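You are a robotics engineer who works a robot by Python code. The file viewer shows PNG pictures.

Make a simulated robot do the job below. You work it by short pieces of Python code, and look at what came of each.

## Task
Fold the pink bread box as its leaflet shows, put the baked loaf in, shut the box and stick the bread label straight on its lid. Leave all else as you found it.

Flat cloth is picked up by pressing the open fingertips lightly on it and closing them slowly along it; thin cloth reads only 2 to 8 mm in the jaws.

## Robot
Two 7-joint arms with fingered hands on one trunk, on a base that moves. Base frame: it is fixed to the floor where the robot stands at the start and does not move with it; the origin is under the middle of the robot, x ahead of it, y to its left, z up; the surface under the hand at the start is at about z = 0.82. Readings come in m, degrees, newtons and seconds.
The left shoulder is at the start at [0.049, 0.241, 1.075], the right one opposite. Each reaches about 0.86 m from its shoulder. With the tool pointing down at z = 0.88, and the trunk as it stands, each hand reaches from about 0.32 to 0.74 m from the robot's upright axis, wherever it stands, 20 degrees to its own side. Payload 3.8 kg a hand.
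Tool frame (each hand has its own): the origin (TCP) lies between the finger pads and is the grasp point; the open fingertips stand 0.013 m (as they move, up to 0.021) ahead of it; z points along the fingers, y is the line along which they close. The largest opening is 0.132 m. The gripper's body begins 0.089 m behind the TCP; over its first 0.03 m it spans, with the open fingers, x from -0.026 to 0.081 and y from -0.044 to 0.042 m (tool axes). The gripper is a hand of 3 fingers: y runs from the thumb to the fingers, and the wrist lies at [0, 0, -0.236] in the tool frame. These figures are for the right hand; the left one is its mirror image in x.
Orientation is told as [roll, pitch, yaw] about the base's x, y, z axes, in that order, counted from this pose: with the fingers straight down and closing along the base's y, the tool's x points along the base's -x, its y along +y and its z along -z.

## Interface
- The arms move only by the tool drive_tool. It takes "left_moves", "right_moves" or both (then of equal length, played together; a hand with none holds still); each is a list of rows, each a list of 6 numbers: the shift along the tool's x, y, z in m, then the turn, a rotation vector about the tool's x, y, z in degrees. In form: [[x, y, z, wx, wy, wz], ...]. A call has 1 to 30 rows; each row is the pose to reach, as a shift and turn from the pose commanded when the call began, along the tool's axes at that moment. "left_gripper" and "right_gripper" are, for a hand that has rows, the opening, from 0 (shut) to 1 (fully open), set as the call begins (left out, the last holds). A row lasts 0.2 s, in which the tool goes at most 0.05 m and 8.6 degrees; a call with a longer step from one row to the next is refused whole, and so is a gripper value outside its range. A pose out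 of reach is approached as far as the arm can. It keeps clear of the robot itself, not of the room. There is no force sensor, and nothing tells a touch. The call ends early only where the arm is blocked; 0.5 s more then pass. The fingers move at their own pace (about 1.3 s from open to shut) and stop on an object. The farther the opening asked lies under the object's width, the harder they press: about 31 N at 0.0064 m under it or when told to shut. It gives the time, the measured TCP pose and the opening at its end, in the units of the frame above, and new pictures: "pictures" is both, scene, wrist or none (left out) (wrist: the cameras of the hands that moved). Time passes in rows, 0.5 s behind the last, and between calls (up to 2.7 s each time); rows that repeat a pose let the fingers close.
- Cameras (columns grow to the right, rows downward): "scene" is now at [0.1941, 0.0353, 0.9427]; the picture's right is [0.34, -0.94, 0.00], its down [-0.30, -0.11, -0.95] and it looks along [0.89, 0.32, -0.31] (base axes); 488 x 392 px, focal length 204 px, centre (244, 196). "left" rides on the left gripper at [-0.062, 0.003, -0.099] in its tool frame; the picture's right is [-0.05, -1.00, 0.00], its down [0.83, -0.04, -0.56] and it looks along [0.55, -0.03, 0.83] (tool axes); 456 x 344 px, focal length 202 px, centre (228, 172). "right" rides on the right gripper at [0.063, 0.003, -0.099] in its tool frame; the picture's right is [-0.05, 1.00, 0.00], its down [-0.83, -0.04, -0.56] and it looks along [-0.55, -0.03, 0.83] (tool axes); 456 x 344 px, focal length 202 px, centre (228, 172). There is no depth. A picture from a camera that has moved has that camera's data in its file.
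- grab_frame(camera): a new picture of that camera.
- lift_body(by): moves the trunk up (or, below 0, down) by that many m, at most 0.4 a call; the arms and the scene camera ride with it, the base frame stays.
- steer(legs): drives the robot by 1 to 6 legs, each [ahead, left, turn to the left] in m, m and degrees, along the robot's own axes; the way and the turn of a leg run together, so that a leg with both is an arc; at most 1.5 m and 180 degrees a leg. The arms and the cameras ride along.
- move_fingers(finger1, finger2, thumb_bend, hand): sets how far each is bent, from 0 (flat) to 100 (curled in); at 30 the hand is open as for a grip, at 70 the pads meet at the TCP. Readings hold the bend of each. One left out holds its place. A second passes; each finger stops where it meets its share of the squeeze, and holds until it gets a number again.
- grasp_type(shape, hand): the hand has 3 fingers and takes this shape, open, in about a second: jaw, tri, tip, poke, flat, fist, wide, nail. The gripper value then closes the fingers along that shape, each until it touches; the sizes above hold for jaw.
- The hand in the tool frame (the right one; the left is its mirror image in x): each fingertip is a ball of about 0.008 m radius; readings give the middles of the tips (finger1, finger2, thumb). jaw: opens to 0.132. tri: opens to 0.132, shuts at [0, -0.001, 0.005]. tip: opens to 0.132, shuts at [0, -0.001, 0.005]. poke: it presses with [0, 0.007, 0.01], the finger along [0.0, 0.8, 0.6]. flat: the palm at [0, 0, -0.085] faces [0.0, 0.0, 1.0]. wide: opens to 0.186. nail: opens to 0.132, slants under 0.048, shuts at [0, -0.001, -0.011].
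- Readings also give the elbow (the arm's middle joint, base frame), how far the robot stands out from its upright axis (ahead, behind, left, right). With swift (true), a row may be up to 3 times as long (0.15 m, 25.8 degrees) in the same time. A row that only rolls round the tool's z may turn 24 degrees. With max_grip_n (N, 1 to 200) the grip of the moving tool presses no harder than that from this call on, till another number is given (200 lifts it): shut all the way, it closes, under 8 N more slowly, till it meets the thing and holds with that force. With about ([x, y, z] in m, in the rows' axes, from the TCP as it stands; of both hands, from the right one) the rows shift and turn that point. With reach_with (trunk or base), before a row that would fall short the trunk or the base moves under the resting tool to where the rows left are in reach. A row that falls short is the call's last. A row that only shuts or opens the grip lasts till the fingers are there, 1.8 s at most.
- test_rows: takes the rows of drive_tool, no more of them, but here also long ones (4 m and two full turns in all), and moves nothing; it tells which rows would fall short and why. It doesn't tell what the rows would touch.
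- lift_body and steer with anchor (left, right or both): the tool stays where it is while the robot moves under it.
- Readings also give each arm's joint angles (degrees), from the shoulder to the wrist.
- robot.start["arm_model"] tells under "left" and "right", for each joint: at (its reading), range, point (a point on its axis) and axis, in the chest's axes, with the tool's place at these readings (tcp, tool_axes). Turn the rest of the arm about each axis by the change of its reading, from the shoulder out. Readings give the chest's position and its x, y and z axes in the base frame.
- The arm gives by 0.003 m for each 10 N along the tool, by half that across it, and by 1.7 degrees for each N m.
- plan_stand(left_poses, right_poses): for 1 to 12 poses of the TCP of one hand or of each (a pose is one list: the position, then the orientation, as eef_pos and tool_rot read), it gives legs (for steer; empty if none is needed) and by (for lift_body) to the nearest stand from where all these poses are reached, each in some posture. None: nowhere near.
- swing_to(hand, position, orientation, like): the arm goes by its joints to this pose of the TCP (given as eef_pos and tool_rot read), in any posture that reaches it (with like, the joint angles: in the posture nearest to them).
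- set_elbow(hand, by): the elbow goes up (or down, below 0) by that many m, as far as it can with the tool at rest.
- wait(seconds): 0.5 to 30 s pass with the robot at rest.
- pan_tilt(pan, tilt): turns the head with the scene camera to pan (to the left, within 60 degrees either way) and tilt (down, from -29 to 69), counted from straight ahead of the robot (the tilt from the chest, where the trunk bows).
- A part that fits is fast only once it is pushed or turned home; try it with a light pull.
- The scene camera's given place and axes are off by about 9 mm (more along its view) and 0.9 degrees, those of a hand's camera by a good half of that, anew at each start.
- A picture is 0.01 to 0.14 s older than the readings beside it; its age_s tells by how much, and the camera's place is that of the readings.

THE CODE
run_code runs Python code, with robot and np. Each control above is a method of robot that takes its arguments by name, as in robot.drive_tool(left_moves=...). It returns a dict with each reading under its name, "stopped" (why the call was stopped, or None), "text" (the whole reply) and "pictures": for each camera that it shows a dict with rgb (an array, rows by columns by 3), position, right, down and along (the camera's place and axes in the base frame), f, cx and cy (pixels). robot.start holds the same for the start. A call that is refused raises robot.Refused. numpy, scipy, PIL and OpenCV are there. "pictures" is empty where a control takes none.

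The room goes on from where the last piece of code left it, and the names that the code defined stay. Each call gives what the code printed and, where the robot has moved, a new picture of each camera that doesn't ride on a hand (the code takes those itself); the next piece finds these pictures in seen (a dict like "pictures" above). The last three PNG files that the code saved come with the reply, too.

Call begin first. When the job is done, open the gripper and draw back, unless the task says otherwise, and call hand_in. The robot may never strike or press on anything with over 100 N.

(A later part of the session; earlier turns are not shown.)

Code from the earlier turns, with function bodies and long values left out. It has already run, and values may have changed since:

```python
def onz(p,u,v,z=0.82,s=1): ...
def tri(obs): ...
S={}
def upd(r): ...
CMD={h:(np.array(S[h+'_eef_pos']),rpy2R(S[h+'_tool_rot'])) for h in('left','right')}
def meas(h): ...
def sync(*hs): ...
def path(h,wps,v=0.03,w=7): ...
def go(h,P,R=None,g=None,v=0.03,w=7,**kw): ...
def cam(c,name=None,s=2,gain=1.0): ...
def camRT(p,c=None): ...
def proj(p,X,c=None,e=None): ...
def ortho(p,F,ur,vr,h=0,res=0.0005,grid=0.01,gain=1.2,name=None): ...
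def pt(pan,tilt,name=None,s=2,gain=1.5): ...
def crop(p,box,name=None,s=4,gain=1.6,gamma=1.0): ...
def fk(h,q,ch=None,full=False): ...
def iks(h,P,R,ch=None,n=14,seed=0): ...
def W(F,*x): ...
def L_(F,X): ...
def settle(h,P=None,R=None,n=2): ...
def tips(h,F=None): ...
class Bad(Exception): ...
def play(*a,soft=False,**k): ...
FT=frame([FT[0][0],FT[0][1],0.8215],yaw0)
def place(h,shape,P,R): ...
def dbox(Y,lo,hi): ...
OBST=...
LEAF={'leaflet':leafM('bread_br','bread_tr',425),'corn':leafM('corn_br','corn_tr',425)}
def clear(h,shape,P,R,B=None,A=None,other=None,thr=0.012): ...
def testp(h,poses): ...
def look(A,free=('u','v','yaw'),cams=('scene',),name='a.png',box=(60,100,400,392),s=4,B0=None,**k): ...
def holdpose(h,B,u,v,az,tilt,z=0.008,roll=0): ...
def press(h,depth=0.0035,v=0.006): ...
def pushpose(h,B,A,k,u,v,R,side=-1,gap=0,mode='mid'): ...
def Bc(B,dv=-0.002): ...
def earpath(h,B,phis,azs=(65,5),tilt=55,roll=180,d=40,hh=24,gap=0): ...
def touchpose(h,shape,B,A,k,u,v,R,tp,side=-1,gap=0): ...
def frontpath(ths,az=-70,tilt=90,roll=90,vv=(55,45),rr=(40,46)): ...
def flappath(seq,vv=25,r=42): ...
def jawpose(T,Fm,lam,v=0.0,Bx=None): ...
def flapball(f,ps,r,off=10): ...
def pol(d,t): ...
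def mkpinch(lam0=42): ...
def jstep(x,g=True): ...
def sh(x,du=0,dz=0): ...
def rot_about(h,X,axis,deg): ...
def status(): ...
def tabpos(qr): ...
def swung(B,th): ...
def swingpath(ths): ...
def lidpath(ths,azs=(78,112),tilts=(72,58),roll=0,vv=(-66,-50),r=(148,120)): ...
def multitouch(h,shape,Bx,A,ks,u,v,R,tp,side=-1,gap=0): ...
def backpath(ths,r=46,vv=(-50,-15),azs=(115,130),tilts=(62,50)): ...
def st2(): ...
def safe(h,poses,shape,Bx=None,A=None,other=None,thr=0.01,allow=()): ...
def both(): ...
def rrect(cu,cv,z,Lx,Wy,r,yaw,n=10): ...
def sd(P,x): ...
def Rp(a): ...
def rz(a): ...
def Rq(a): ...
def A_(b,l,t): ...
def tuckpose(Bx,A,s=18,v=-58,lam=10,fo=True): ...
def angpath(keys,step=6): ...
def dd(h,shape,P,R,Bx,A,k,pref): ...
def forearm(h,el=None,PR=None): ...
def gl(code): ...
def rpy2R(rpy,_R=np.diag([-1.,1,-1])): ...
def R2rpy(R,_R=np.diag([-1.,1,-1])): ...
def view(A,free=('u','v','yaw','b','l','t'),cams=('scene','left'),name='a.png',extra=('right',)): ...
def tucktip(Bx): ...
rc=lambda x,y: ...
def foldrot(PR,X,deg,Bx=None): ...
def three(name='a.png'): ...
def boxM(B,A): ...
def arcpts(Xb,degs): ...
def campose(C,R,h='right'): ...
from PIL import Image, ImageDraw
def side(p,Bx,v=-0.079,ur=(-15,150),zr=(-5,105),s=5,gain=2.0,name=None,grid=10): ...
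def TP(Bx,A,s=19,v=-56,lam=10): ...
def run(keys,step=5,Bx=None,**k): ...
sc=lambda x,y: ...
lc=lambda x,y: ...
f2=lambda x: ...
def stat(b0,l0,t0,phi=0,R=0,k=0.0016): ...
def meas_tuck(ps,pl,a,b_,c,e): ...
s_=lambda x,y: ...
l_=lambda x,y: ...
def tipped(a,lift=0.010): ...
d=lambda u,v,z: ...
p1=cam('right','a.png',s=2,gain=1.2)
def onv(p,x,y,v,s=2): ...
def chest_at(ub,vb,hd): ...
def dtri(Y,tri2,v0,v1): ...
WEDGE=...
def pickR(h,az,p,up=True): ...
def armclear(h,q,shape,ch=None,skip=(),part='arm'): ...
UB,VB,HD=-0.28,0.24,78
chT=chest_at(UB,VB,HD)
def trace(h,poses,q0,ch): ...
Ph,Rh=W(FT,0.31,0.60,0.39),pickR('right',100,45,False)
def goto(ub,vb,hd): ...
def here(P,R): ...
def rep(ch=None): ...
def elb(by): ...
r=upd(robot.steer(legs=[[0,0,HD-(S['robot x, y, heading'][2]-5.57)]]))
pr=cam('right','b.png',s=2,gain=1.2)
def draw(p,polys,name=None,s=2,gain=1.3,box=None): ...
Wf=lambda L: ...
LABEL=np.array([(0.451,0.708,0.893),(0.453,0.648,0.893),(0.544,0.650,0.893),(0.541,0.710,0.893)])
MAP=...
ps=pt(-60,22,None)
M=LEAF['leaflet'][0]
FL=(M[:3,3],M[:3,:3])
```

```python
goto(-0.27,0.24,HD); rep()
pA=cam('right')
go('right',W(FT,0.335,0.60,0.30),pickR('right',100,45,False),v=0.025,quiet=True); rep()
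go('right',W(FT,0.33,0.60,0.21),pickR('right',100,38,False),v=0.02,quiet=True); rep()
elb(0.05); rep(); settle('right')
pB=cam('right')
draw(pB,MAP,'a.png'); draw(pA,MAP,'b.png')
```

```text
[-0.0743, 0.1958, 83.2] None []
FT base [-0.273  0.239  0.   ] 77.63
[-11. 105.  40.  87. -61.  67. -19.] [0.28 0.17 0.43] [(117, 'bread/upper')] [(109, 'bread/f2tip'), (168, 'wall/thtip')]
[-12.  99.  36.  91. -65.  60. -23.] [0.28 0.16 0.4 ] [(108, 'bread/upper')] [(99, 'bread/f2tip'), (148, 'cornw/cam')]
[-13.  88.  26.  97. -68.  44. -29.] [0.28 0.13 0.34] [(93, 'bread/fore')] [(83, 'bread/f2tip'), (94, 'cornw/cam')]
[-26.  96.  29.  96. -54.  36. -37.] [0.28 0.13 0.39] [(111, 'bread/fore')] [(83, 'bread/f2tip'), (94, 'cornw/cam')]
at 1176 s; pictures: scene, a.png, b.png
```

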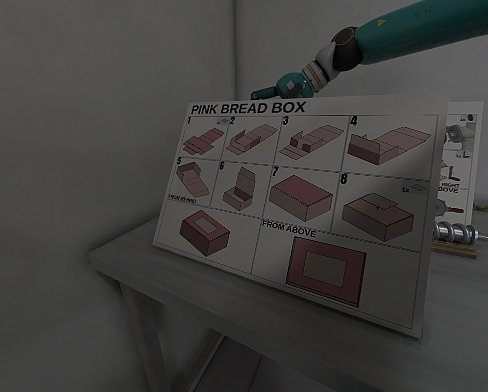

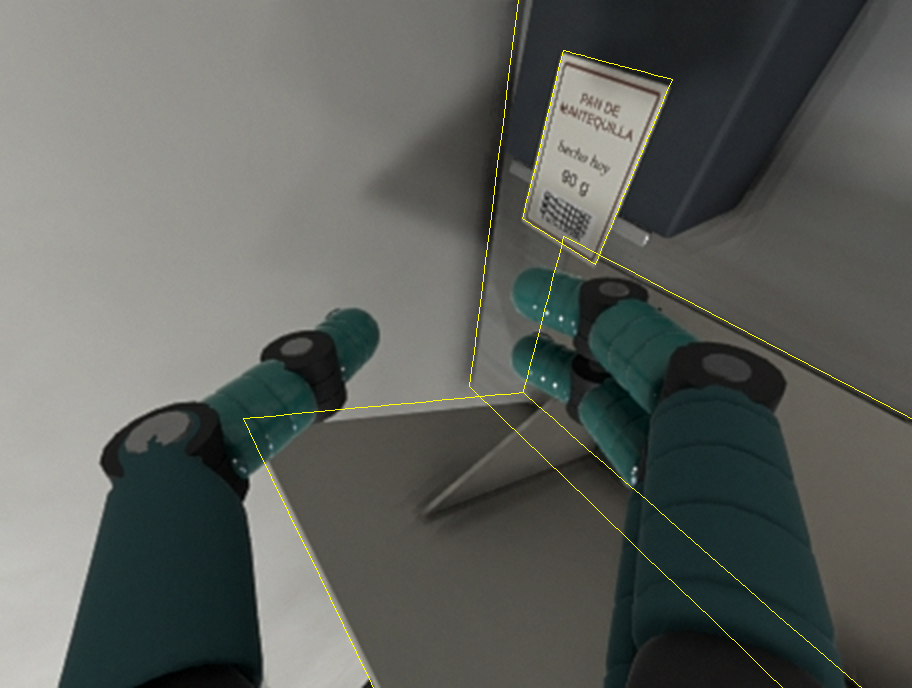

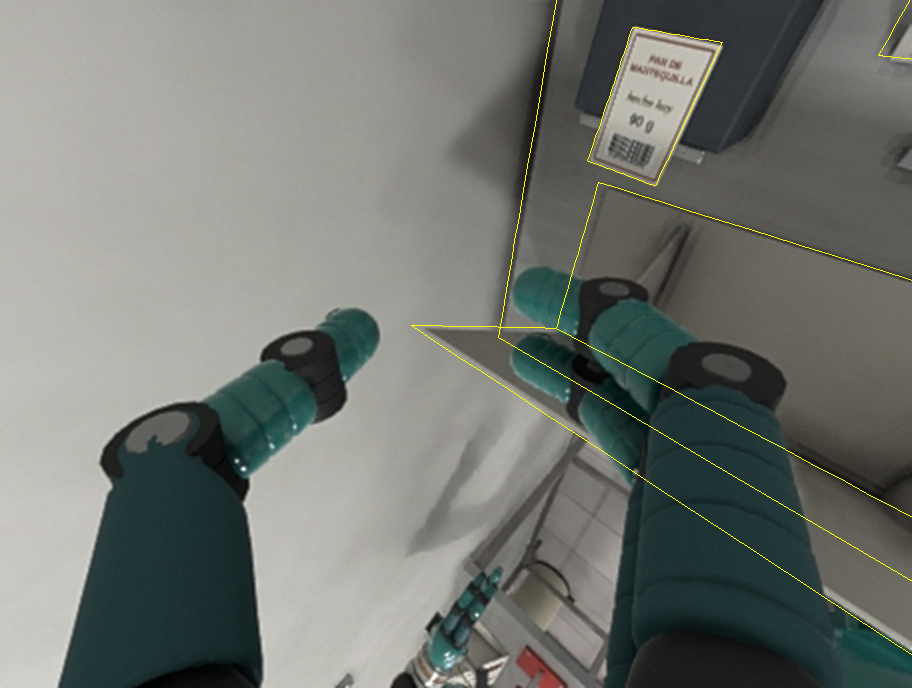

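```python
crop(pB,(240,10,350,150),'a.png',s=7,gain=1.4); crop(pA,(280,0,380,130),'b.png',s=7,gain=1.4)
go('right',W(FT,0.345,0.60,0.33),pickR('right',100,42,False),v=0.025,quiet=True); rep()
if L_(FT,S['right_elbow'])[2]>0.44: elb(-0.04); rep()
P_,R_=CMD['right']
roll=[(P_,R_@rz(a)) for a in np.arange(15,181,15)]
print(testp('right',roll))
for T in roll[::3]: print(clear('right',0.3,*T,None,None,thr=0.09))
```

```text
[-25. 102.  46.  87. -58.  57. -27.] [0.28 0.15 0.43] [(124, 'bread/upper')] [(118, 'bread/f2tip'), (159, 'cornw/cam')]
every row is in reach
[]
[]
[]
[]
at 1177 s; pictures: scene, a.png, b.png
```

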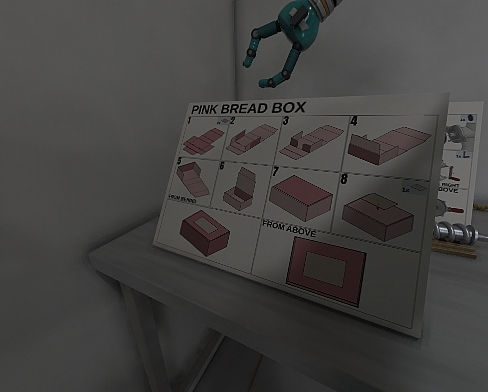

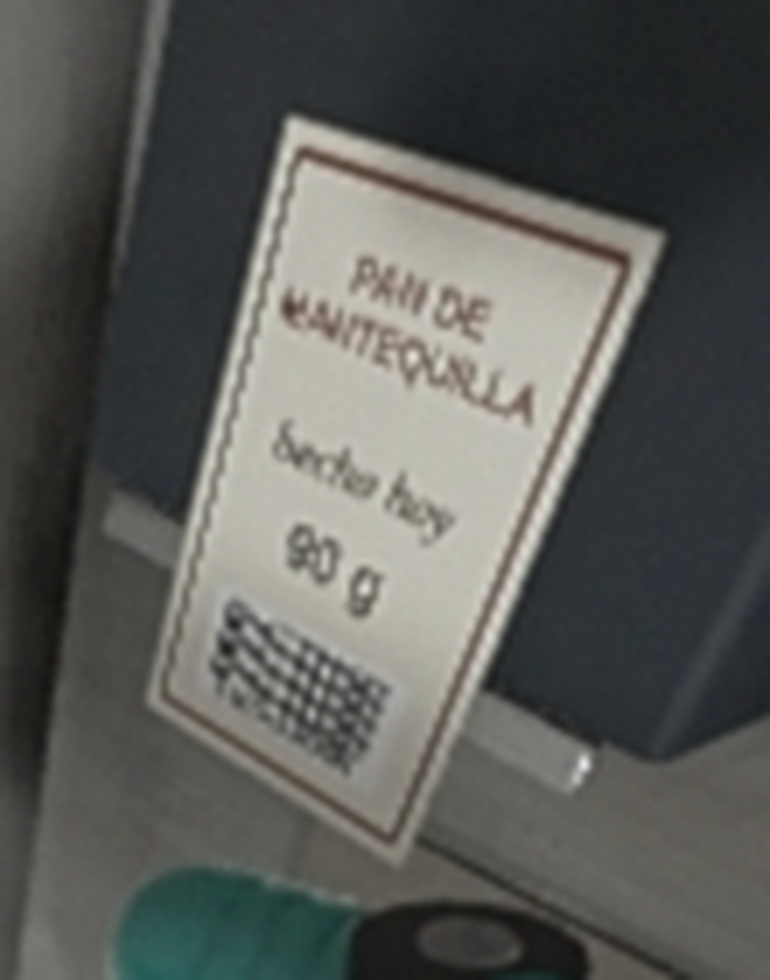

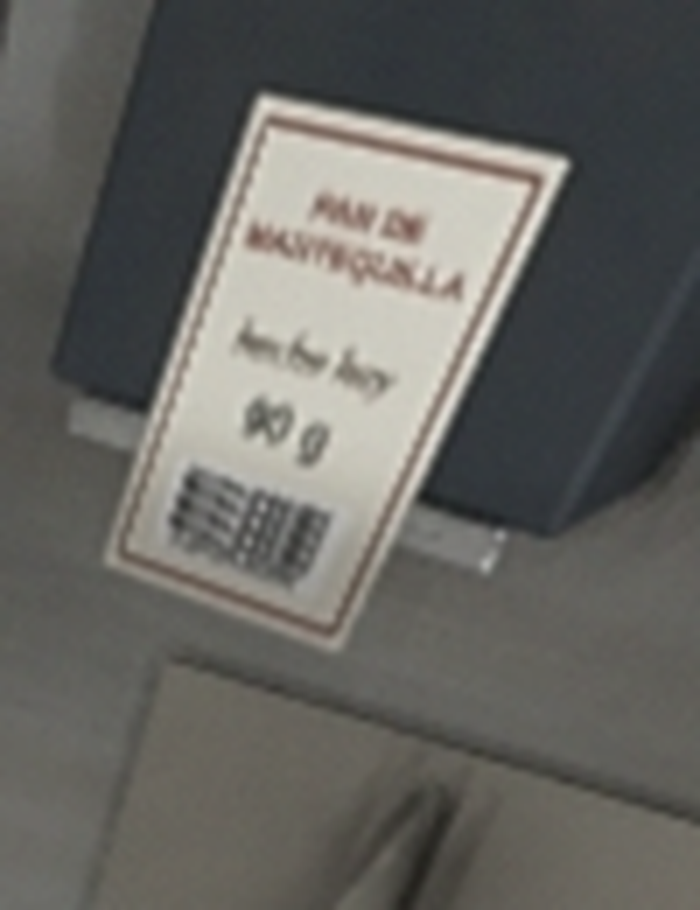

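```python
play(Rr=roll[:6],quiet=True); settle('right'); rep(); pC=cam('right')
play(Rr=roll[6:],quiet=True); settle('right'); rep(); pD=cam('right')
draw(pC,MAP,'a.png'); draw(pD,MAP,'b.png')
print(L_(FT,pC['position']),L_(FT,pD['position']),L_(FT,pA['position']),L_(FT,pB['position']))
```

```text
[-30. 102.  50.  86. -56.  57.  61.] [0.28 0.15 0.43] [(128, 'bread/upper')] [(105, 'bread/f1m'), (157, 'cornw/thp')]
[-34. 102.  54.  86. -56.  56. 151.] [0.28 0.15 0.43] [(130, 'bread/upper')] [(129, 'bread/thtip'), (172, 'wall/f2tip')]
[0.3627 0.485  0.3486] [0.2971 0.5171 0.398 ] [0.3968 0.5463 0.4206] [0.4078 0.5328 0.2689]
at 1184 s; pictures: scene, a.png, b.png
```

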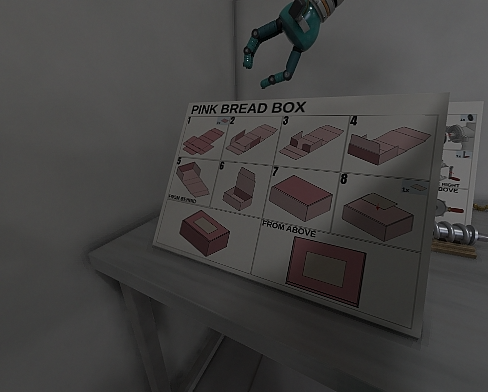

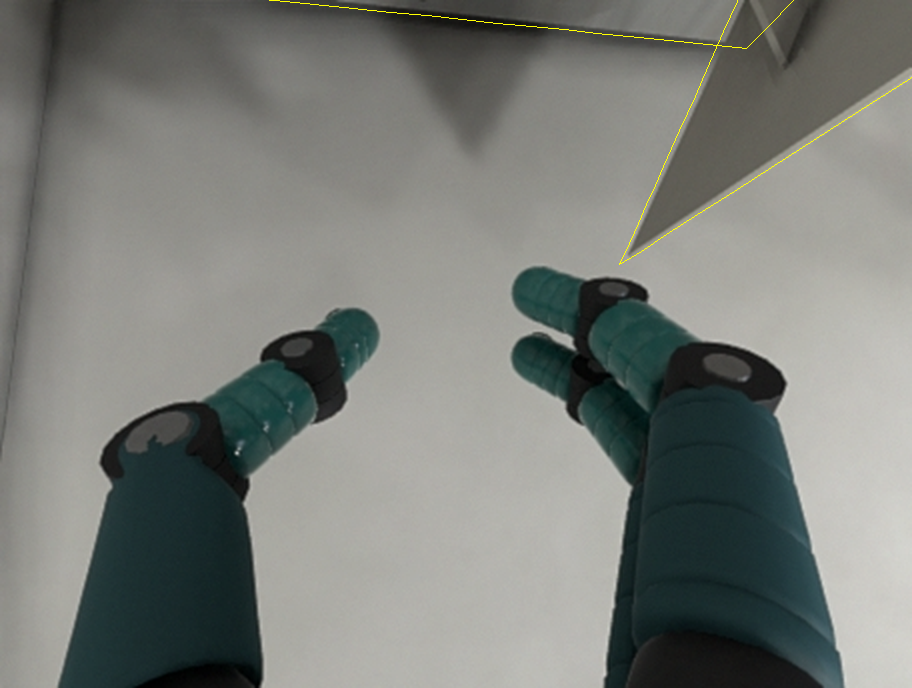

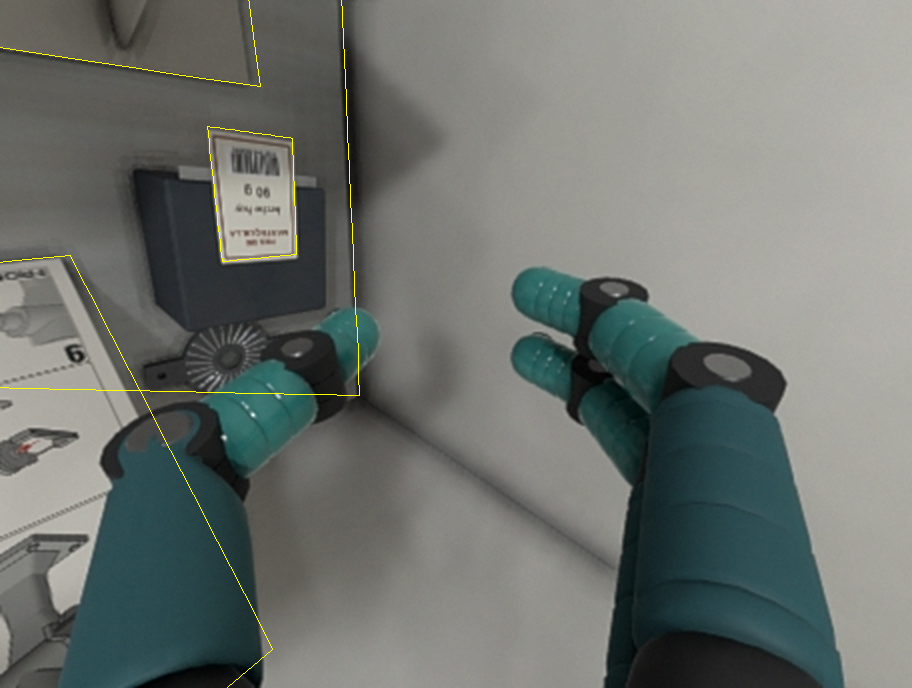

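```python
crop(pD,(60,50,180,175),'a.png',s=8,gain=1.3)
cB=lambda x,y:(pB,240+x/7,10+y/7); cA=lambda x,y:(pA,280+x/7,y/7); f2_=lambda p,x,y:(p,x/2,y/2)
for nm,ob in [('brace top',[f2_(pB,424,517),f2_(pC,787,66)]),('brace foot',[f2_(pA,686,226),f2_(pD,126,48)]),('leaflet corner',[f2_(pB,268,426),f2_(pA,432,330),f2_(pC,627,257)])]:
    X,e=tri(ob); print(nm,L_(FT,X).round(4),e)
```

```text
brace top [0.1876 0.6171 0.205 ] [[-1.0, -0.4], [1.1, -1.6]]
brace foot [0.2526 0.6162 0.0134] [[-0.7, 0.1], [-0.9, 0.2]]
leaflet corner [0.2185 0.6996 0.2572] [[-3.5, 1.0], [-1.4, -0.4], [1.2, -4.4]]
at 1184 s; pictures: a.png
```

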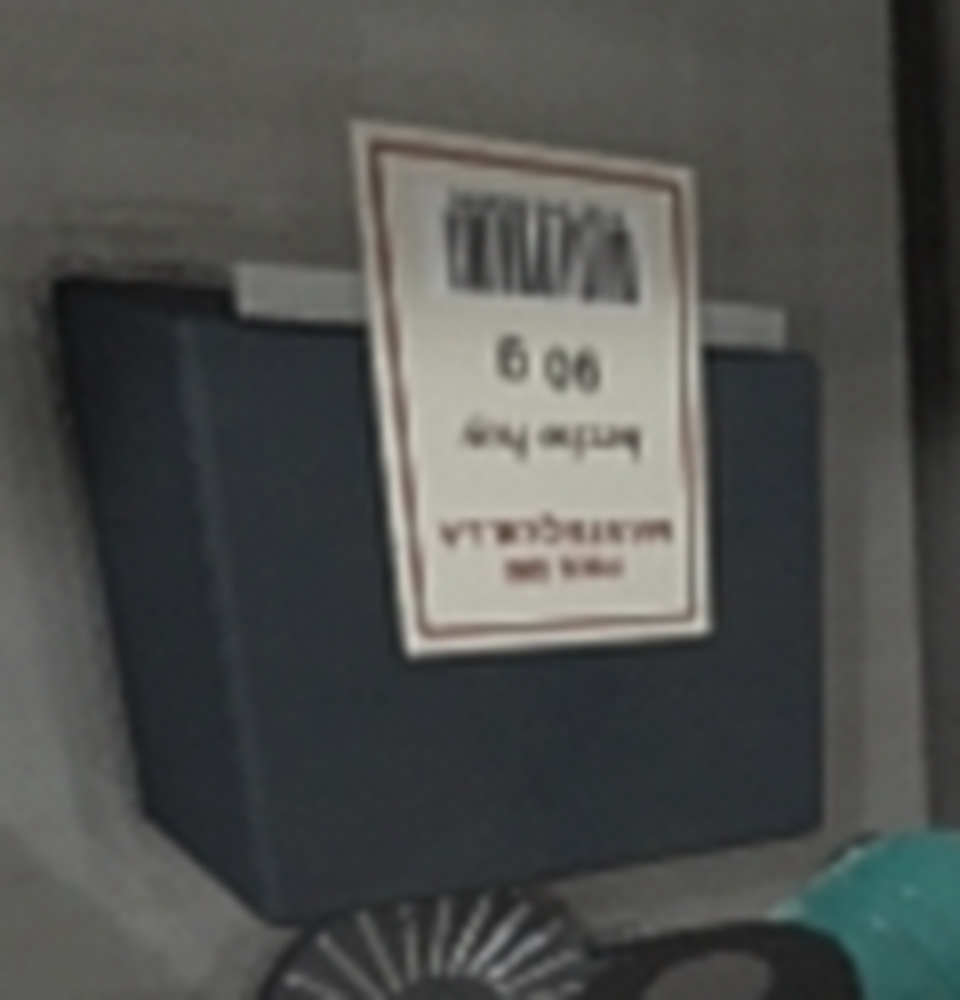

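```python
cD=lambda x,y:(pD,60+x/8,50+y/8)
T={}
for nm,ob in [('nearL',[cB(145,700),cA(103,560),cD(697,170)]),('nearR',[cB(402,867),cA(342,653),cD(350,118)]),('farR',[cB(668,233),cA(573,158),cD(408,658)]),('farL',[cB(289,114),cA(259,93),cD(712,632)]),
 ('barL',[cB(102,530),cA(68,433),cD(785,308)]),('barR',[cB(575,795),cA(490,573),cD(232,262)]),('barRback',[cB(600,745),cA(507,528),cD(240,315)]),('dispR',[cB(660,762),cA(553,537),cD(185,318)])]:
    X,e=tri(ob); T[nm]=X; print(nm,(L_(FT,X)*1000).round(1),e)
print(np.linalg.norm(T['nearL']-T['nearR']),np.linalg.norm(T['nearL']-T['farL']),np.linalg.norm(T['nearR']-T['farR']))
```

```text
nearL [301.7 694.5  77.5] [[-0.6, -0.5], [-0.2, 0.1], [-0.8, -0.2]]
nearR [297.1 634.8  77.6] [[-0.4, -0.2], [-0.2, 0.1], [-0.7, -0.1]]
farR [385.3 627.2  80.4] [[-0.8, -0.7], [0.2, 0.1], [-0.4, -0.2]]
farL [389.5 687.5  78. ] [[-0.9, -1.0], [0.1, 0.1], [-0.6, -0.4]]
barL [326.1 711.   77.5] [[-0.5, -0.1], [-0.1, -0.3], [-0.7, -0.3]]
barR [319.2 613.5  76.4] [[-0.4, -0.1], [-0.2, -0.1], [-0.7, -0.1]]
barRback [327.2 613.4  75.9] [[-0.6, -0.6], [0.1, 0.3], [-0.5, -0.1]]
dispR [327.6 605.4  74.8] [[-0.8, -0.4], [-0.0, -0.0], [-0.9, -0.2]]
0.05990521485391528 0.08808820571181442 0.08858631169433323
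at 1184 s; pictures: none, as the robot has not moved
```

```python
def dtri_(Y,k): return dtri(Y,*WEDGE[k])
tb=np.array([(0.07,0),(0.19,0.207),(0.256,0)])
WEDGE={'panel':(np.array([(0.07,0),(0.218,0.263),(0.222,0.261),(0.074,0)]),0.283,0.712),'brace1':(tb,0.612,0.622),'brace2':(tb,0.372,0.384),'cornw':WEDGE['cornw']}
OBST['foot']=((0.07,0.283,0),(0.262,0.712,0.004))
yawL=-4.7; LF=(W(FT,0.2994,0.6646,0.0765),FT[1]@rz(yawL))
def dispclear(shape,P,R):
    X,r,lab=place('right',shape,P,R); Y=(X-LF[0])@LF[1]; out=[]
    for nm,lo,hi in (('body',(0.031,-0.058,-0.08),(0.15,0.06,-0.001)),('bar',(0.0235,-0.049,-0.003),(0.032,0.049,-0.0005))):
        for pre in ('th','f','p','c'):
            m=np.array([l.startswith(pre) for l in lab]); dv=(dbox(Y,lo,hi)-r)[m]; k=dv.argmin()
            if dv[k]<0.012: out.append('%s/%s %.1f'%(nm,np.array(lab)[m][k],dv[k]*1000))
    return out
def pinchpose(x=0.0155,y=-0.014,p=20,az=2,z=0):
    R=pickR('right',90+yawL+az,p,True); return W(LF,x,y,z)-R@np.array([0,-0.0005,0.0045]),R
for p in (15,20,25):
  for az in (0,3,6):
    T_=pinchpose(p=p,az=az)
    best=sorted([(armclear('right',q,0.2)[0][0],L_(FT,el).round(2).tolist()) for q,mg,el in iks('right',*T_,n=6) if mg>8],reverse=True)
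    X,r,lab=place('right',0.2,*T_); Y=(X-FT[0])@FT[1]
    o=sorted((round((dv-r).min()*1000),k+'/'+lab[(dv-r).argmin()]) for k,dv in [(k,dbox(Y,*v)) for k,v in OBST.items()]+[(k,dtri(Y,*v)) for k,v in WEDGE.items()])
    print(p,az,dispclear(0.2,*T_),dispclear(0.01,*T_),o[:2],best[:3])
```

```text
15 0 ['body/thm 5.7', 'bar/thtip 11.6'] ['body/thm 5.4', 'body/f2tip -0.8', 'bar/thtip 0.8', 'bar/f2tip -2.3'] [(20, 'bracket/thp'), (34, 'table/thp')] [(34, [0.26, 0.13, 0.23]), (33, [0.29, 0.21, 0.36]), (32, [0.25, 0.13, 0.21])]
15 3 ['body/thm 3.6', 'bar/thtip 11.4'] ['body/thm 3.1', 'body/f2tip -0.8', 'bar/thtip 0.6', 'bar/f2tip -2.3'] [(20, 'bracket/thp'), (34, 'table/thp')] [(45, [0.27, 0.14, 0.24]), (44, [0.26, 0.13, 0.23]), (38, [0.29, 0.21, 0.36])]
15 6 ['body/thm 1.4', 'bar/thtip 11.3'] ['body/thm 0.7', 'body/f2tip -0.8', 'bar/thd 0.3', 'bar/f2tip -2.3'] [(20, 'bracket/thp'), (34, 'table/thp')] [(53, [0.26, 0.14, 0.22]), (52, [0.28, 0.15, 0.26]), (44, [0.29, 0.21, 0.36])]
20 0 ['body/thm 5.8', 'bar/thm 10.3', 'bar/f2tip 11.7'] ['body/thm 5.7', 'body/f2tip -0.9', 'bar/thtip 0.7', 'bar/f2tip -2.4'] [(25, 'bracket/thp'), (39, 'table/thp')] [(41, [0.27, 0.14, 0.24]), (36, [0.28, 0.15, 0.27]), (32, [0.29, 0.21, 0.37])]
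20 3 ['body/thm 3.4', 'bar/thm 9.7', 'bar/f2tip 11.7'] ['body/thm 3.2', 'body/f2tip -0.9', 'bar/thm -0.0', 'bar/f2tip -2.4'] [(25, 'bracket/thp'), (39, 'table/thp')] [(43, [0.28, 0.14, 0.26]), (41, [0.28, 0.15, 0.27]), (38, [0.29, 0.21, 0.37])]
20 6 ['body/thm 1.1', 'bar/thm 9.3', 'bar/f2tip 11.7'] ['body/thm 0.8', 'body/f2tip -0.8', 'bar/thm -0.9', 'bar/f2tip -2.4'] [(25, 'bracket/thp'), (39, 'table/thp')] [(46, [0.28, 0.15, 0.27]), (45, [0.29, 0.21, 0.37]), (44, [0.28, 0.15, 0.29])]
25 0 ['body/thm 5.9', 'body/f2tip 11.8', 'bar/thm 8.0', 'bar/f2tip 11.0'] ['body/thm 5.7', 'body/f2tip -1.1', 'bar/thm -0.1', 'bar/f2tip -2.5'] [(29, 'bracket/thp'), (41, 'brace1/cam')] [(33, [0.28, 0.15, 0.27]), (31, [0.29, 0.22, 0.39]), (31, [0.29, 0.17, 0.31])]
25 3 ['body/thm 3.5', 'body/f2tip 11.9', 'bar/thm 7.4', 'bar/f2tip 11.0'] ['body/thm 3.5', 'body/f2tip -1.0', 'bar/thm -1.2', 'bar/f2tip -2.5'] [(28, 'bracket/thp'), (44, 'table/thp')] [(38, [0.29, 0.21, 0.38]), (36, [0.29, 0.16, 0.31]), (36, [0.29, 0.16, 0.29])]
25 6 ['body/thm 1.1', 'bar/thm 6.8', 'bar/f2tip 11.0'] ['body/thm 1.1', 'body/f2tip -0.9', 'bar/thm -2.3', 'bar/f2tip -2.5'] [(28, 'bracket/thp'), (44, 'table/thp')] [(45, [0.29, 0.21, 0.38]), (41, [0.29, 0.17, 0.32]), (41, [0.29, 0.16, 0.31])]
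at 1184 s; pictures: none, as the robot has not moved
```

```python
def rep(ch=None,g=0.25):
    q=np.array(S['right_joint angles']); el=fk('right',q,ch,True)[2][3]
    a,b=armclear('right',q,g,ch)[:1],armclear('right',q,g,ch,part='hand')[:2]
    print(q.round(0),L_(FT,el).round(2),a,b); return a[0][0],b[0][0]
def creep(wps,v=0.02,n=3,amin=28,hmin=15,g=None):
    pp=path('right',wps,v=v,w=5)
    for i in range(0,len(pp),n):
        q=np.array(S['right_joint angles'],float); tr=trace('right',pp[i:i+n],q,None)
        hm=min(armclear('right',x[0],0.25,part='hand')[0][0] for x in tr)
        if hm<hmin: raise Bad('hand clearance %d'%hm)
        play(Rr=pp[i:i+n],rg=g,quiet=True); a,b=rep()
        if a<amin: raise Bad('arm clearance')
PP=pinchpose(az=1); ey=LF[1][:,1]
creep([(W(FT,0.348,0.585,0.22),pickR('right',93,32,True))],g=0.22)
settle('right'); pE=cam('right'); 
creep([(W(FT,0.33,0.59,0.15),pickR('right',90,24,True))])
settle('right'); pF=cam('right')
LABEL=np.array([W(LF,x,y,0) for x,y in ((0,0.03),(0,-0.03),(0.09,-0.03),(0.09,0.03))]); MAP[2]=LABEL
draw(pE,MAP,'a.png'); draw(pF,MAP,'b.png'); ps=cam('scene','c.png',s=2,gain=1.8)
```

```text
[-37.  96.  48.  96. -59.  42. 152.] [0.28 0.12 0.41] [(131, 'panel/upper')] [(86, 'panel/cam'), (146, 'cornw/thp')]
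[-37.  91.  40. 102. -61.  28. 150.] [0.27 0.1  0.38] [(100, 'panel/fore')] [(47, 'panel/cam'), (121, 'cornw/thp')]
[-29.  87.  23. 105. -59.  12. 144.] [0.28 0.1  0.35] [(61, 'panel/fore')] [(44, 'panel/cam'), (97, 'bracket/thp')]
[-26.  85.  18. 106. -59.   9. 142.] [0.28 0.09 0.34] [(51, 'panel/fore')] [(49, 'panel/cam'), (79, 'bracket/thp')]
at 1192 s; pictures: scene, a.png, b.png, c.png
```

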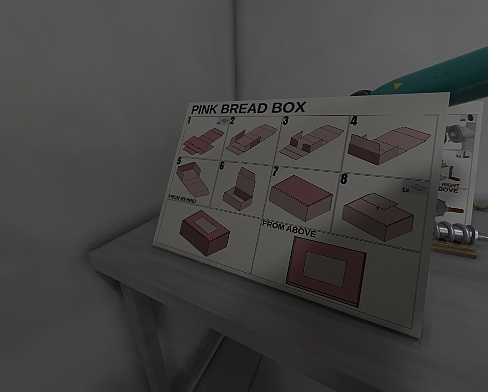

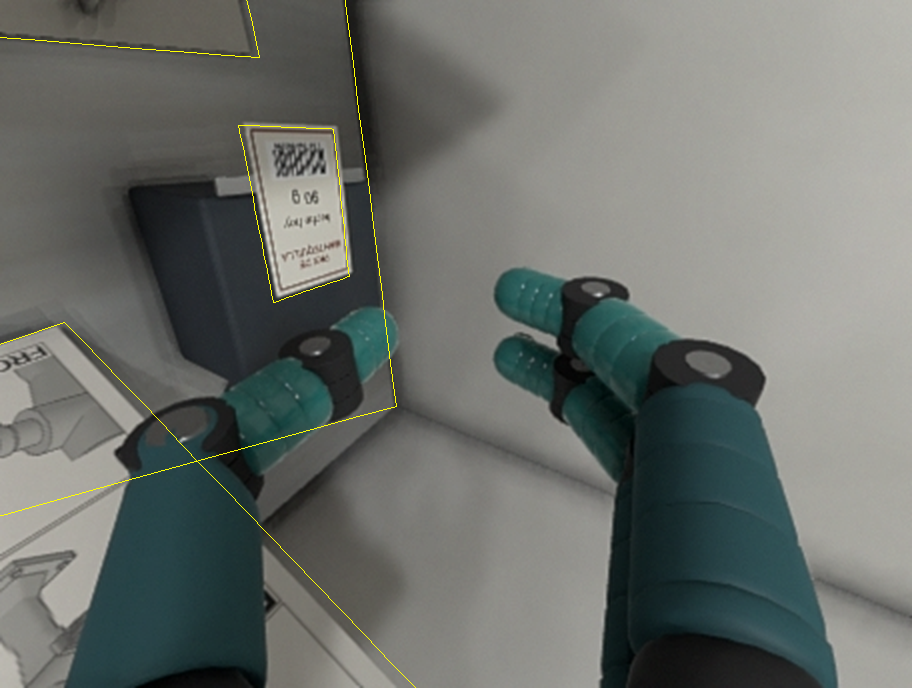

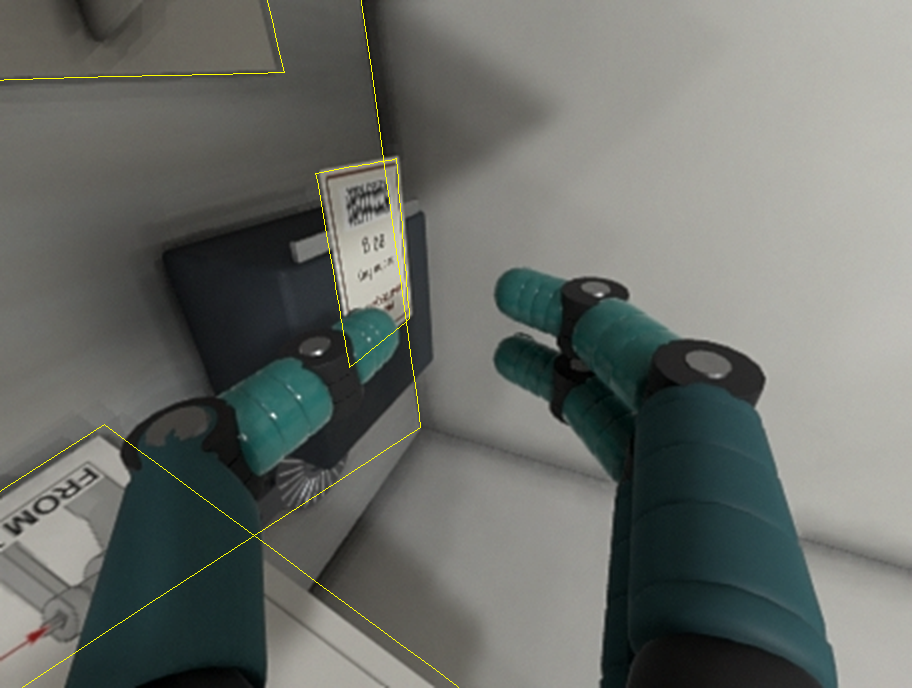

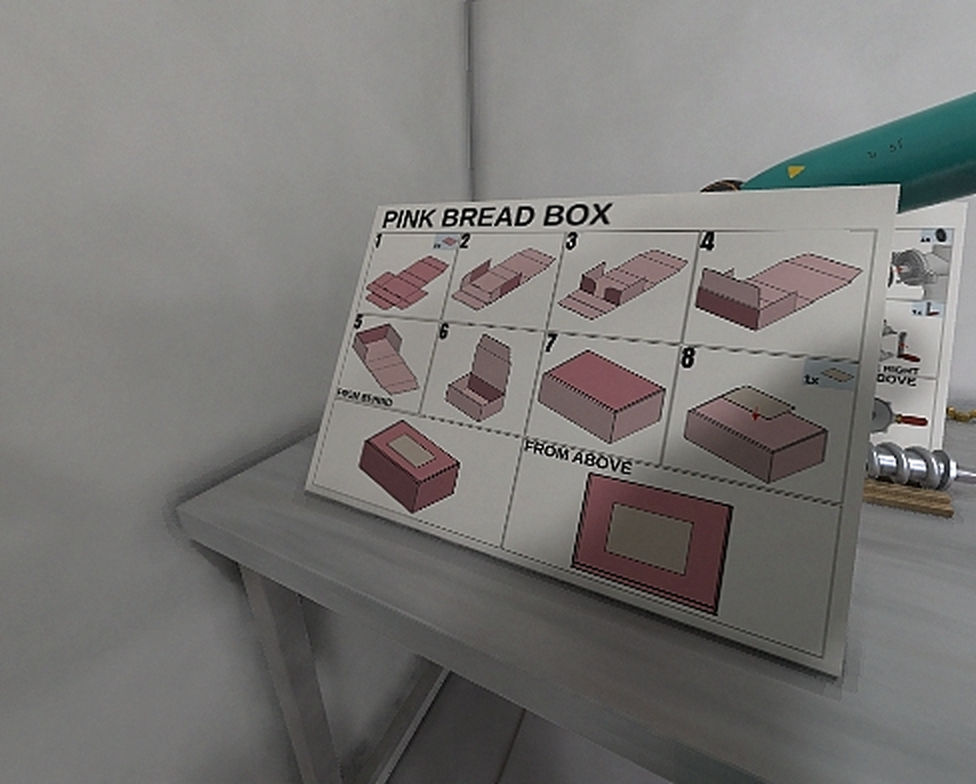

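```python
crop(pE,(95,50,195,160),'a.png',s=9,gain=1.3); crop(pF,(135,65,225,185),'b.png',s=9,gain=1.3)
```

```text
at 1192 s; pictures: a.png, b.png
```

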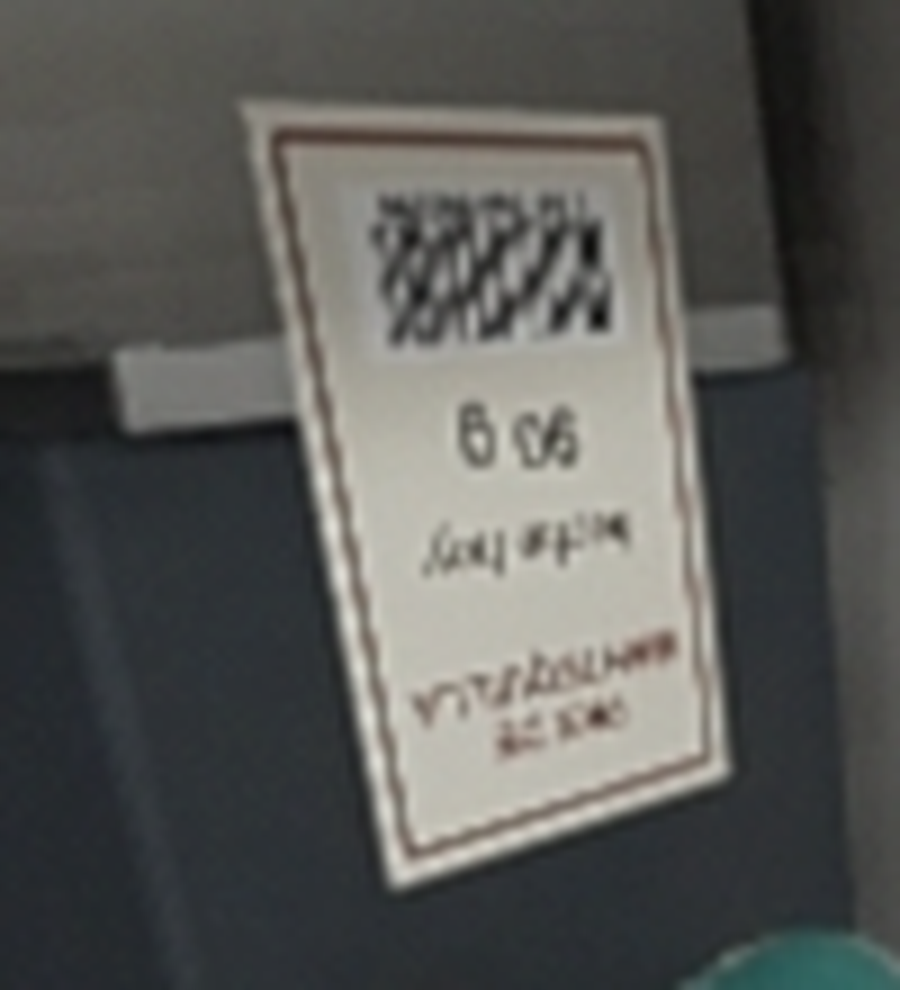

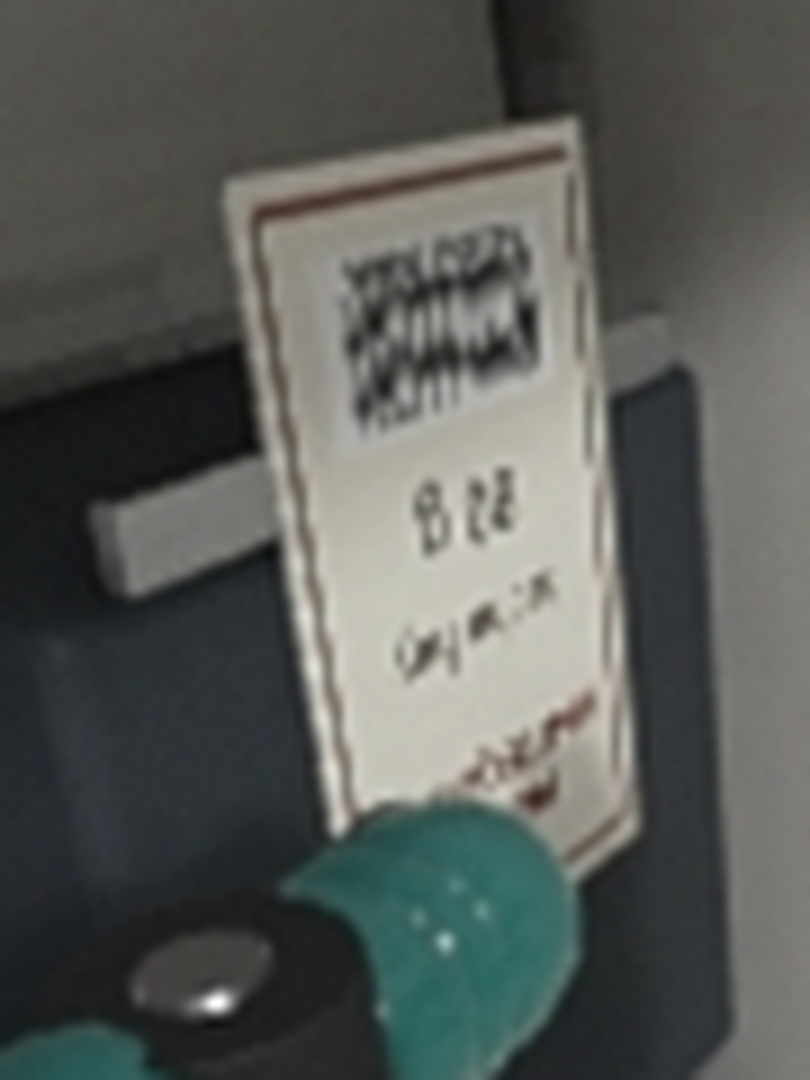

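```python
cE=lambda x,y:(pE,95+x/9,50+y/9); cF=lambda x,y:(pF,135+x/9,65+y/9)
OB={'nearL':[cB(145,700),cA(103,560),cD(697,170),cE(663,118),cF(578,116)],'nearR':[cB(402,867),cA(342,653),cD(350,118),cE(238,100),cF(224,182)],'farR':[cB(668,233),cA(573,158),cD(408,658),cE(393,892)],'farL':[cB(289,114),cA(259,93),cD(712,632),cE(733,777),cF(641,830)],
'barR':[cB(575,795),cA(490,573),cD(232,262),cE(120,350),cF(108,503)],'barRb':[cD(240,315),cE(138,432),cF(130,600)],'barRlow':[cE(110,350),cF(88,507)],'barL':[cB(102,530),cA(68,433),cD(785,308),cE(783,305),cF(667,314)],'dispbottom':[cD(55,280),f2_(pE,129,187),f2_(pF,163,250)]}
for k,ob in OB.items():
    X,e=tri(ob); print(k,(L_(FT,X)*1000).round(1),(L_(LF,X)*1000).round(1),e)
    X,e=tri([o for o in ob if any(o[0] is p for p in (pD,pE,pF))]); print('    DEF',(L_(LF,X)*1000).round(1))
```

```text
nearL [301.1 695.1  77.3] [-0.8 30.5  0.8] [[-0.9, -0.3], [-0.6, 0.4], [-0.6, -0.6], [-0.9, 0.7], [-0.0, 0.7]]
    DEF [-0.9 32.1  0.2]
nearR [296.6 635.2  77.7] [ -0.4 -29.5   1.2] [[-0.9, 0.0], [-0.7, 0.3], [-0.3, -0.5], [-0.9, 1.1], [-0.4, 0.8]]
    DEF [ -0.7 -28.9   1.4]
farR [385.1 628.1  78.7] [ 88.4 -29.4   2.2] [[-0.9, -0.6], [-0.3, 0.3], [-0.3, -0.8], [-0.5, 1.1]]
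    DEF [ 88.8 -28.2   0.9]
farL [389.2 688.   78.2] [87.6 30.6  1.7] [[-1.5, -0.6], [-0.4, 0.3], [-0.3, -0.6], [-0.8, 0.4], [-0.1, 0.5]]
    DEF [88.  32.1  1.1]
barR [318.5 614.3  76.3] [ 23.2 -48.5  -0.2] [[-1.4, 0.1], [-1.1, 0.2], [-0.1, -0.6], [-2.2, 1.2], [-0.1, 1.3]]
    DEF [ 22.9 -47.5  -0.3]
barRb [326.4 614.6  76.4] [ 31.  -47.6  -0.1] [[0.6, -0.7], [-1.1, 0.9], [0.6, 0.1]]
    DEF [ 31.  -47.6  -0.1]
barRlow [319.  618.1  70.8] [ 23.3 -44.7  -5.7] [[-0.3, 0.7], [0.4, -0.9]]
    DEF [ 23.3 -44.7  -5.7]
barL [325.9 711.4  77.7] [22.6 48.8  1.2] [[-0.9, 0.1], [-0.5, -0.1], [-0.4, -0.4], [-1.4, 0.8], [0.5, -0.2]]
    DEF [22.7 50.6  0.4]
dispbottom [326.4 606.5   5.7] [ 31.6 -55.7 -70.8] [[0.5, -1.2], [-0.3, 0.9], [0.0, 1.1]]
    DEF [ 31.6 -55.7 -70.8]
at 1192 s; pictures: none, as the robot has not moved
```

```python
PP=pinchpose(x=0.0145,y=-0.013,az=1,z=-0.0005)
PRE=(PP[0]-ey*0.040-LF[1][:,0]*0.004,PP[1])
pp=path('right',[(PRE[0]+np.array([0,0,0.03])-LF[1][:,0]*0.002,PRE[1]),PRE],v=0.008)
print([dispclear(0.22,*x) for x in pp]); print(testp('right',pp+[PP]))
creep([(PRE[0]+np.array([0,0,0.03])-LF[1][:,0]*0.002,PRE[1]),PRE],v=0.008,n=2)
settle('right'); pG=cam('right')
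print([(L_(LF,x)*1000).round(1) for x in tips('right')])
draw(pG,MAP,'a.png'); ps=cam('scene','c.png',s=2,gain=1.8)
```

```text
[[], [], [], [], [], [], [], ['bar/thtip 11.2'], ['bar/thtip 11.3'], [], []]
every row is in reach
[-24.  86.  12. 107. -60.   3. 142.] [0.28 0.1  0.34] [(42, 'panel/fore')] [(50, 'panel/cam'), (63, 'bracket/thp')]
[-21.  87.   6. 108. -59.  -3. 142.] [0.28 0.11 0.34] [(36, 'panel/fore')] [(49, 'panel/cam'), (51, 'bracket/thp')]
[-16.  88.  -2. 108. -58.  -8. 140.] [0.28 0.12 0.34] [(30, 'panel/fore')] [(38, 'bracket/thp'), (48, 'panel/cam')]
[-13.  87.  -7. 108. -57. -10. 138.] [0.28 0.12 0.32] [(30, 'panel/fore')] [(24, 'bracket/thp'), (42, 'brace2/wrist')]
Traceback (most recent call last):
  File "code179", line 5, in <module>
    creep([(PRE[0]+np.array([0,0,0.03])-LF[1][:,0]*0.002,PRE[1]),PRE],v=0.008,n=2)
    ~~~~~^^^^^^^^^^^^^^^^^^^^^^^^^^^^^^^^^^^^^^^^^^^^^^^^^^^^^^^^^^^^^^^^^^^^^^^^^
  File "code176", line 10, in creep
    if hm<hmin: raise Bad('hand clearance %d'%hm)
                ^^^^^^^^^^^^^^^^^^^^^^^^^^^^^^^^^
Bad: hand clearance 10
at 1196 s; pictures: scene
```

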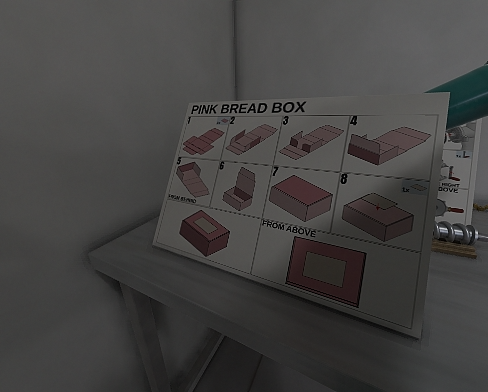

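```python
print('bracket corner',L_(FT,onz(pA,902,155,0.83,2)).round(3),L_(FT,onz(pA,902,155,0.85,2)).round(3))
PRE=(PP[0]-ey*0.026-LF[1][:,0]*0.004,PP[1])
print(L_(LF,meas('right')[0])*1000, L_(LF,PRE[0])*1000)
pp=path('right',[PRE],v=0.005); print([dispclear(0.22,*x) for x in pp])
# keep the thumb outside the label's edge until it is below it
creep([(PRE[0]+np.array([0,0,0.006])-ey*0.004,PRE[1]),PRE],v=0.005,n=2,amin=25)
settle('right'); pG=cam('right')
print([(L_(LF,x)*1000).round(1) for x in tips('right')])
draw(pG,MAP,'a.png'); crop(pG,(150,90,310,230),'b.png',s=6,gain=1.5)
```

```text
bracket corner [0.337 0.513 0.008] [0.34  0.514 0.028]
[ 11.2891 -55.9099  23.6   ] [ 10.5708 -43.057    1.5089]
[['bar/thtip 9.5'], ['bar/thtip 8.6'], ['bar/thtip 8.8'], ['bar/thtip 10.1'], [], ['body/thd 11.7']]
[-10.  85.  -9. 106. -58. -10. 137.] [0.28 0.13 0.31] [(32, 'panel/fore')] [(17, 'bracket/thp'), (41, 'brace2/wrist')]
Traceback (most recent call last):
  File "code180", line 6, in <module>
    creep([(PRE[0]+np.array([0,0,0.006])-ey*0.004,PRE[1]),PRE],v=0.005,n=2,amin=25)
    ~~~~~^^^^^^^^^^^^^^^^^^^^^^^^^^^^^^^^^^^^^^^^^^^^^^^^^^^^^^^^^^^^^^^^^^^^^^^^^^
  File "code176", line 10, in creep
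    if hm<hmin: raise Bad('hand clearance %d'%hm)
                ^^^^^^^^^^^^^^^^^^^^^^^^^^^^^^^^^
Bad: hand clearance 10
at 1196 s; pictures: scene
```

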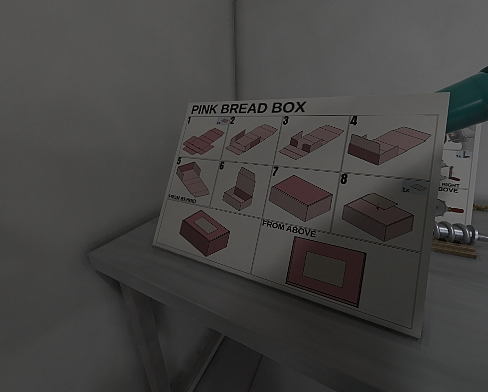

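```python
OBST['bracket']=((0.33,0.40,0),(0.39,0.523,0.035))
creep([(PRE[0]+np.array([0,0,0.006])-ey*0.004,PRE[1]),PRE],v=0.005,n=2,amin=25)
settle('right'); pG=cam('right')
print([(L_(LF,x)*1000).round(1) for x in tips('right')])
draw(pG,MAP,'a.png'); crop(pG,(150,90,310,230),'b.png',s=6,gain=1.5)
```

```text
[ -7.  84. -11. 105. -58.  -9. 136.] [0.28 0.13 0.3 ] [(34, 'panel/fore')] [(36, 'bracket/thp'), (41, 'brace2/wrist')]
[ -5.  82. -13. 104. -58.  -8. 135.] [0.28 0.13 0.3 ] [(36, 'panel/fore')] [(34, 'bracket/thp'), (37, 'table/thp')]
[array([ -0.8, -31.1,  22.1]), array([ 22.4, -30.7,  22. ]), array([ 10.8, -47.7, -20.9])]
at 1200 s; pictures: scene, a.png, b.png
```

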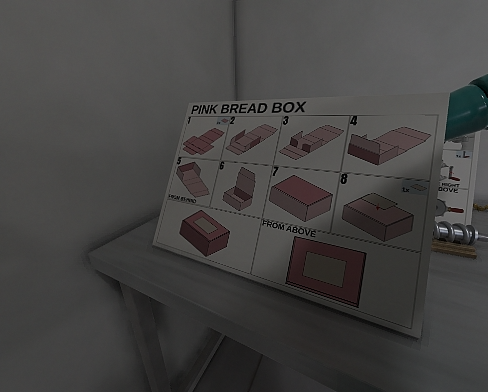

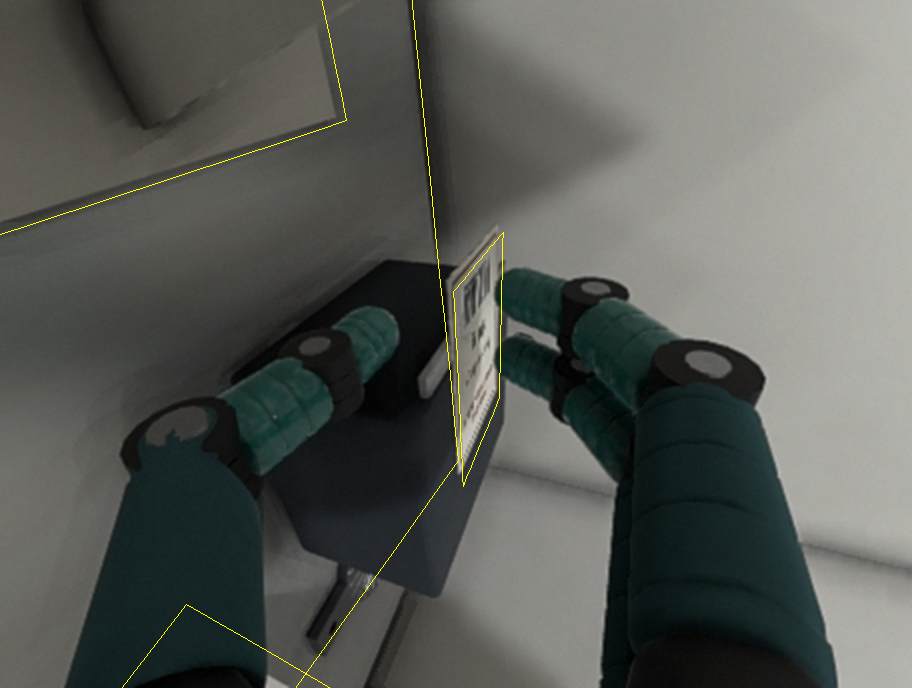

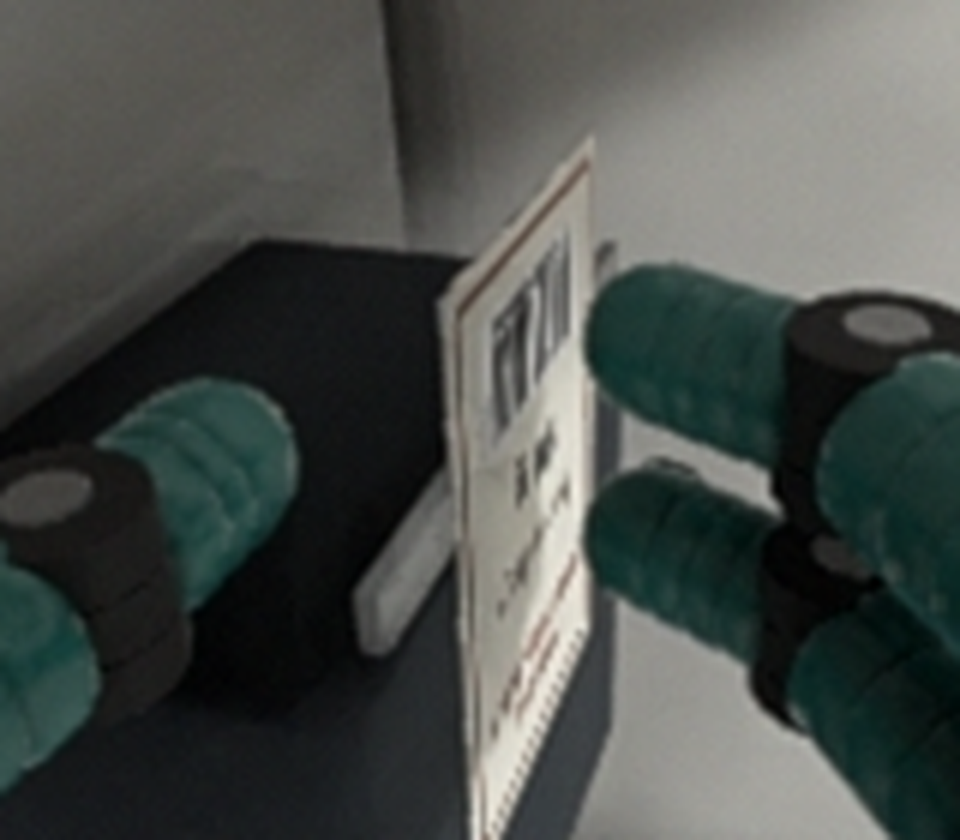

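```python
p=cam('right'); ps=cam('scene','s.png')
lab=[[W(LF,x,y,0) for x,y in ((0,-0.03),(0.09,-0.03),(0.09,0.03),(0,0.03))]]
print(LF, ey)
print(L_(LF,meas('right')[0])*1000, tips('right',LF)*1000)
lab=[[W(LF,x,y,0) for x,y in ((0,-0.03),(0.09,-0.03),(0.09,0.03),(0,0.03))]]
draw(p,lab,'a.png',s=3)
crop(p,(0,0,456,344),'b.png',s=3,gain=1.2)
```

```text
(array([0.4544, 0.6748, 0.898 ]), array([[ 0.9999, -0.0152,  0.    ],
       [ 0.0152,  0.9999,  0.    ],
       [ 0.    ,  0.    ,  1.    ]])) [-0.0152  0.9999  0.    ]
[ 10.9825 -43.2038   1.9   ] [[ -0.8153 -31.0789  22.0824]
 [ 22.3831 -30.7435  21.9686]
 [ 10.8188 -47.7062 -20.9263]]
at 1200 s; pictures: s.png, a.png, b.png
```

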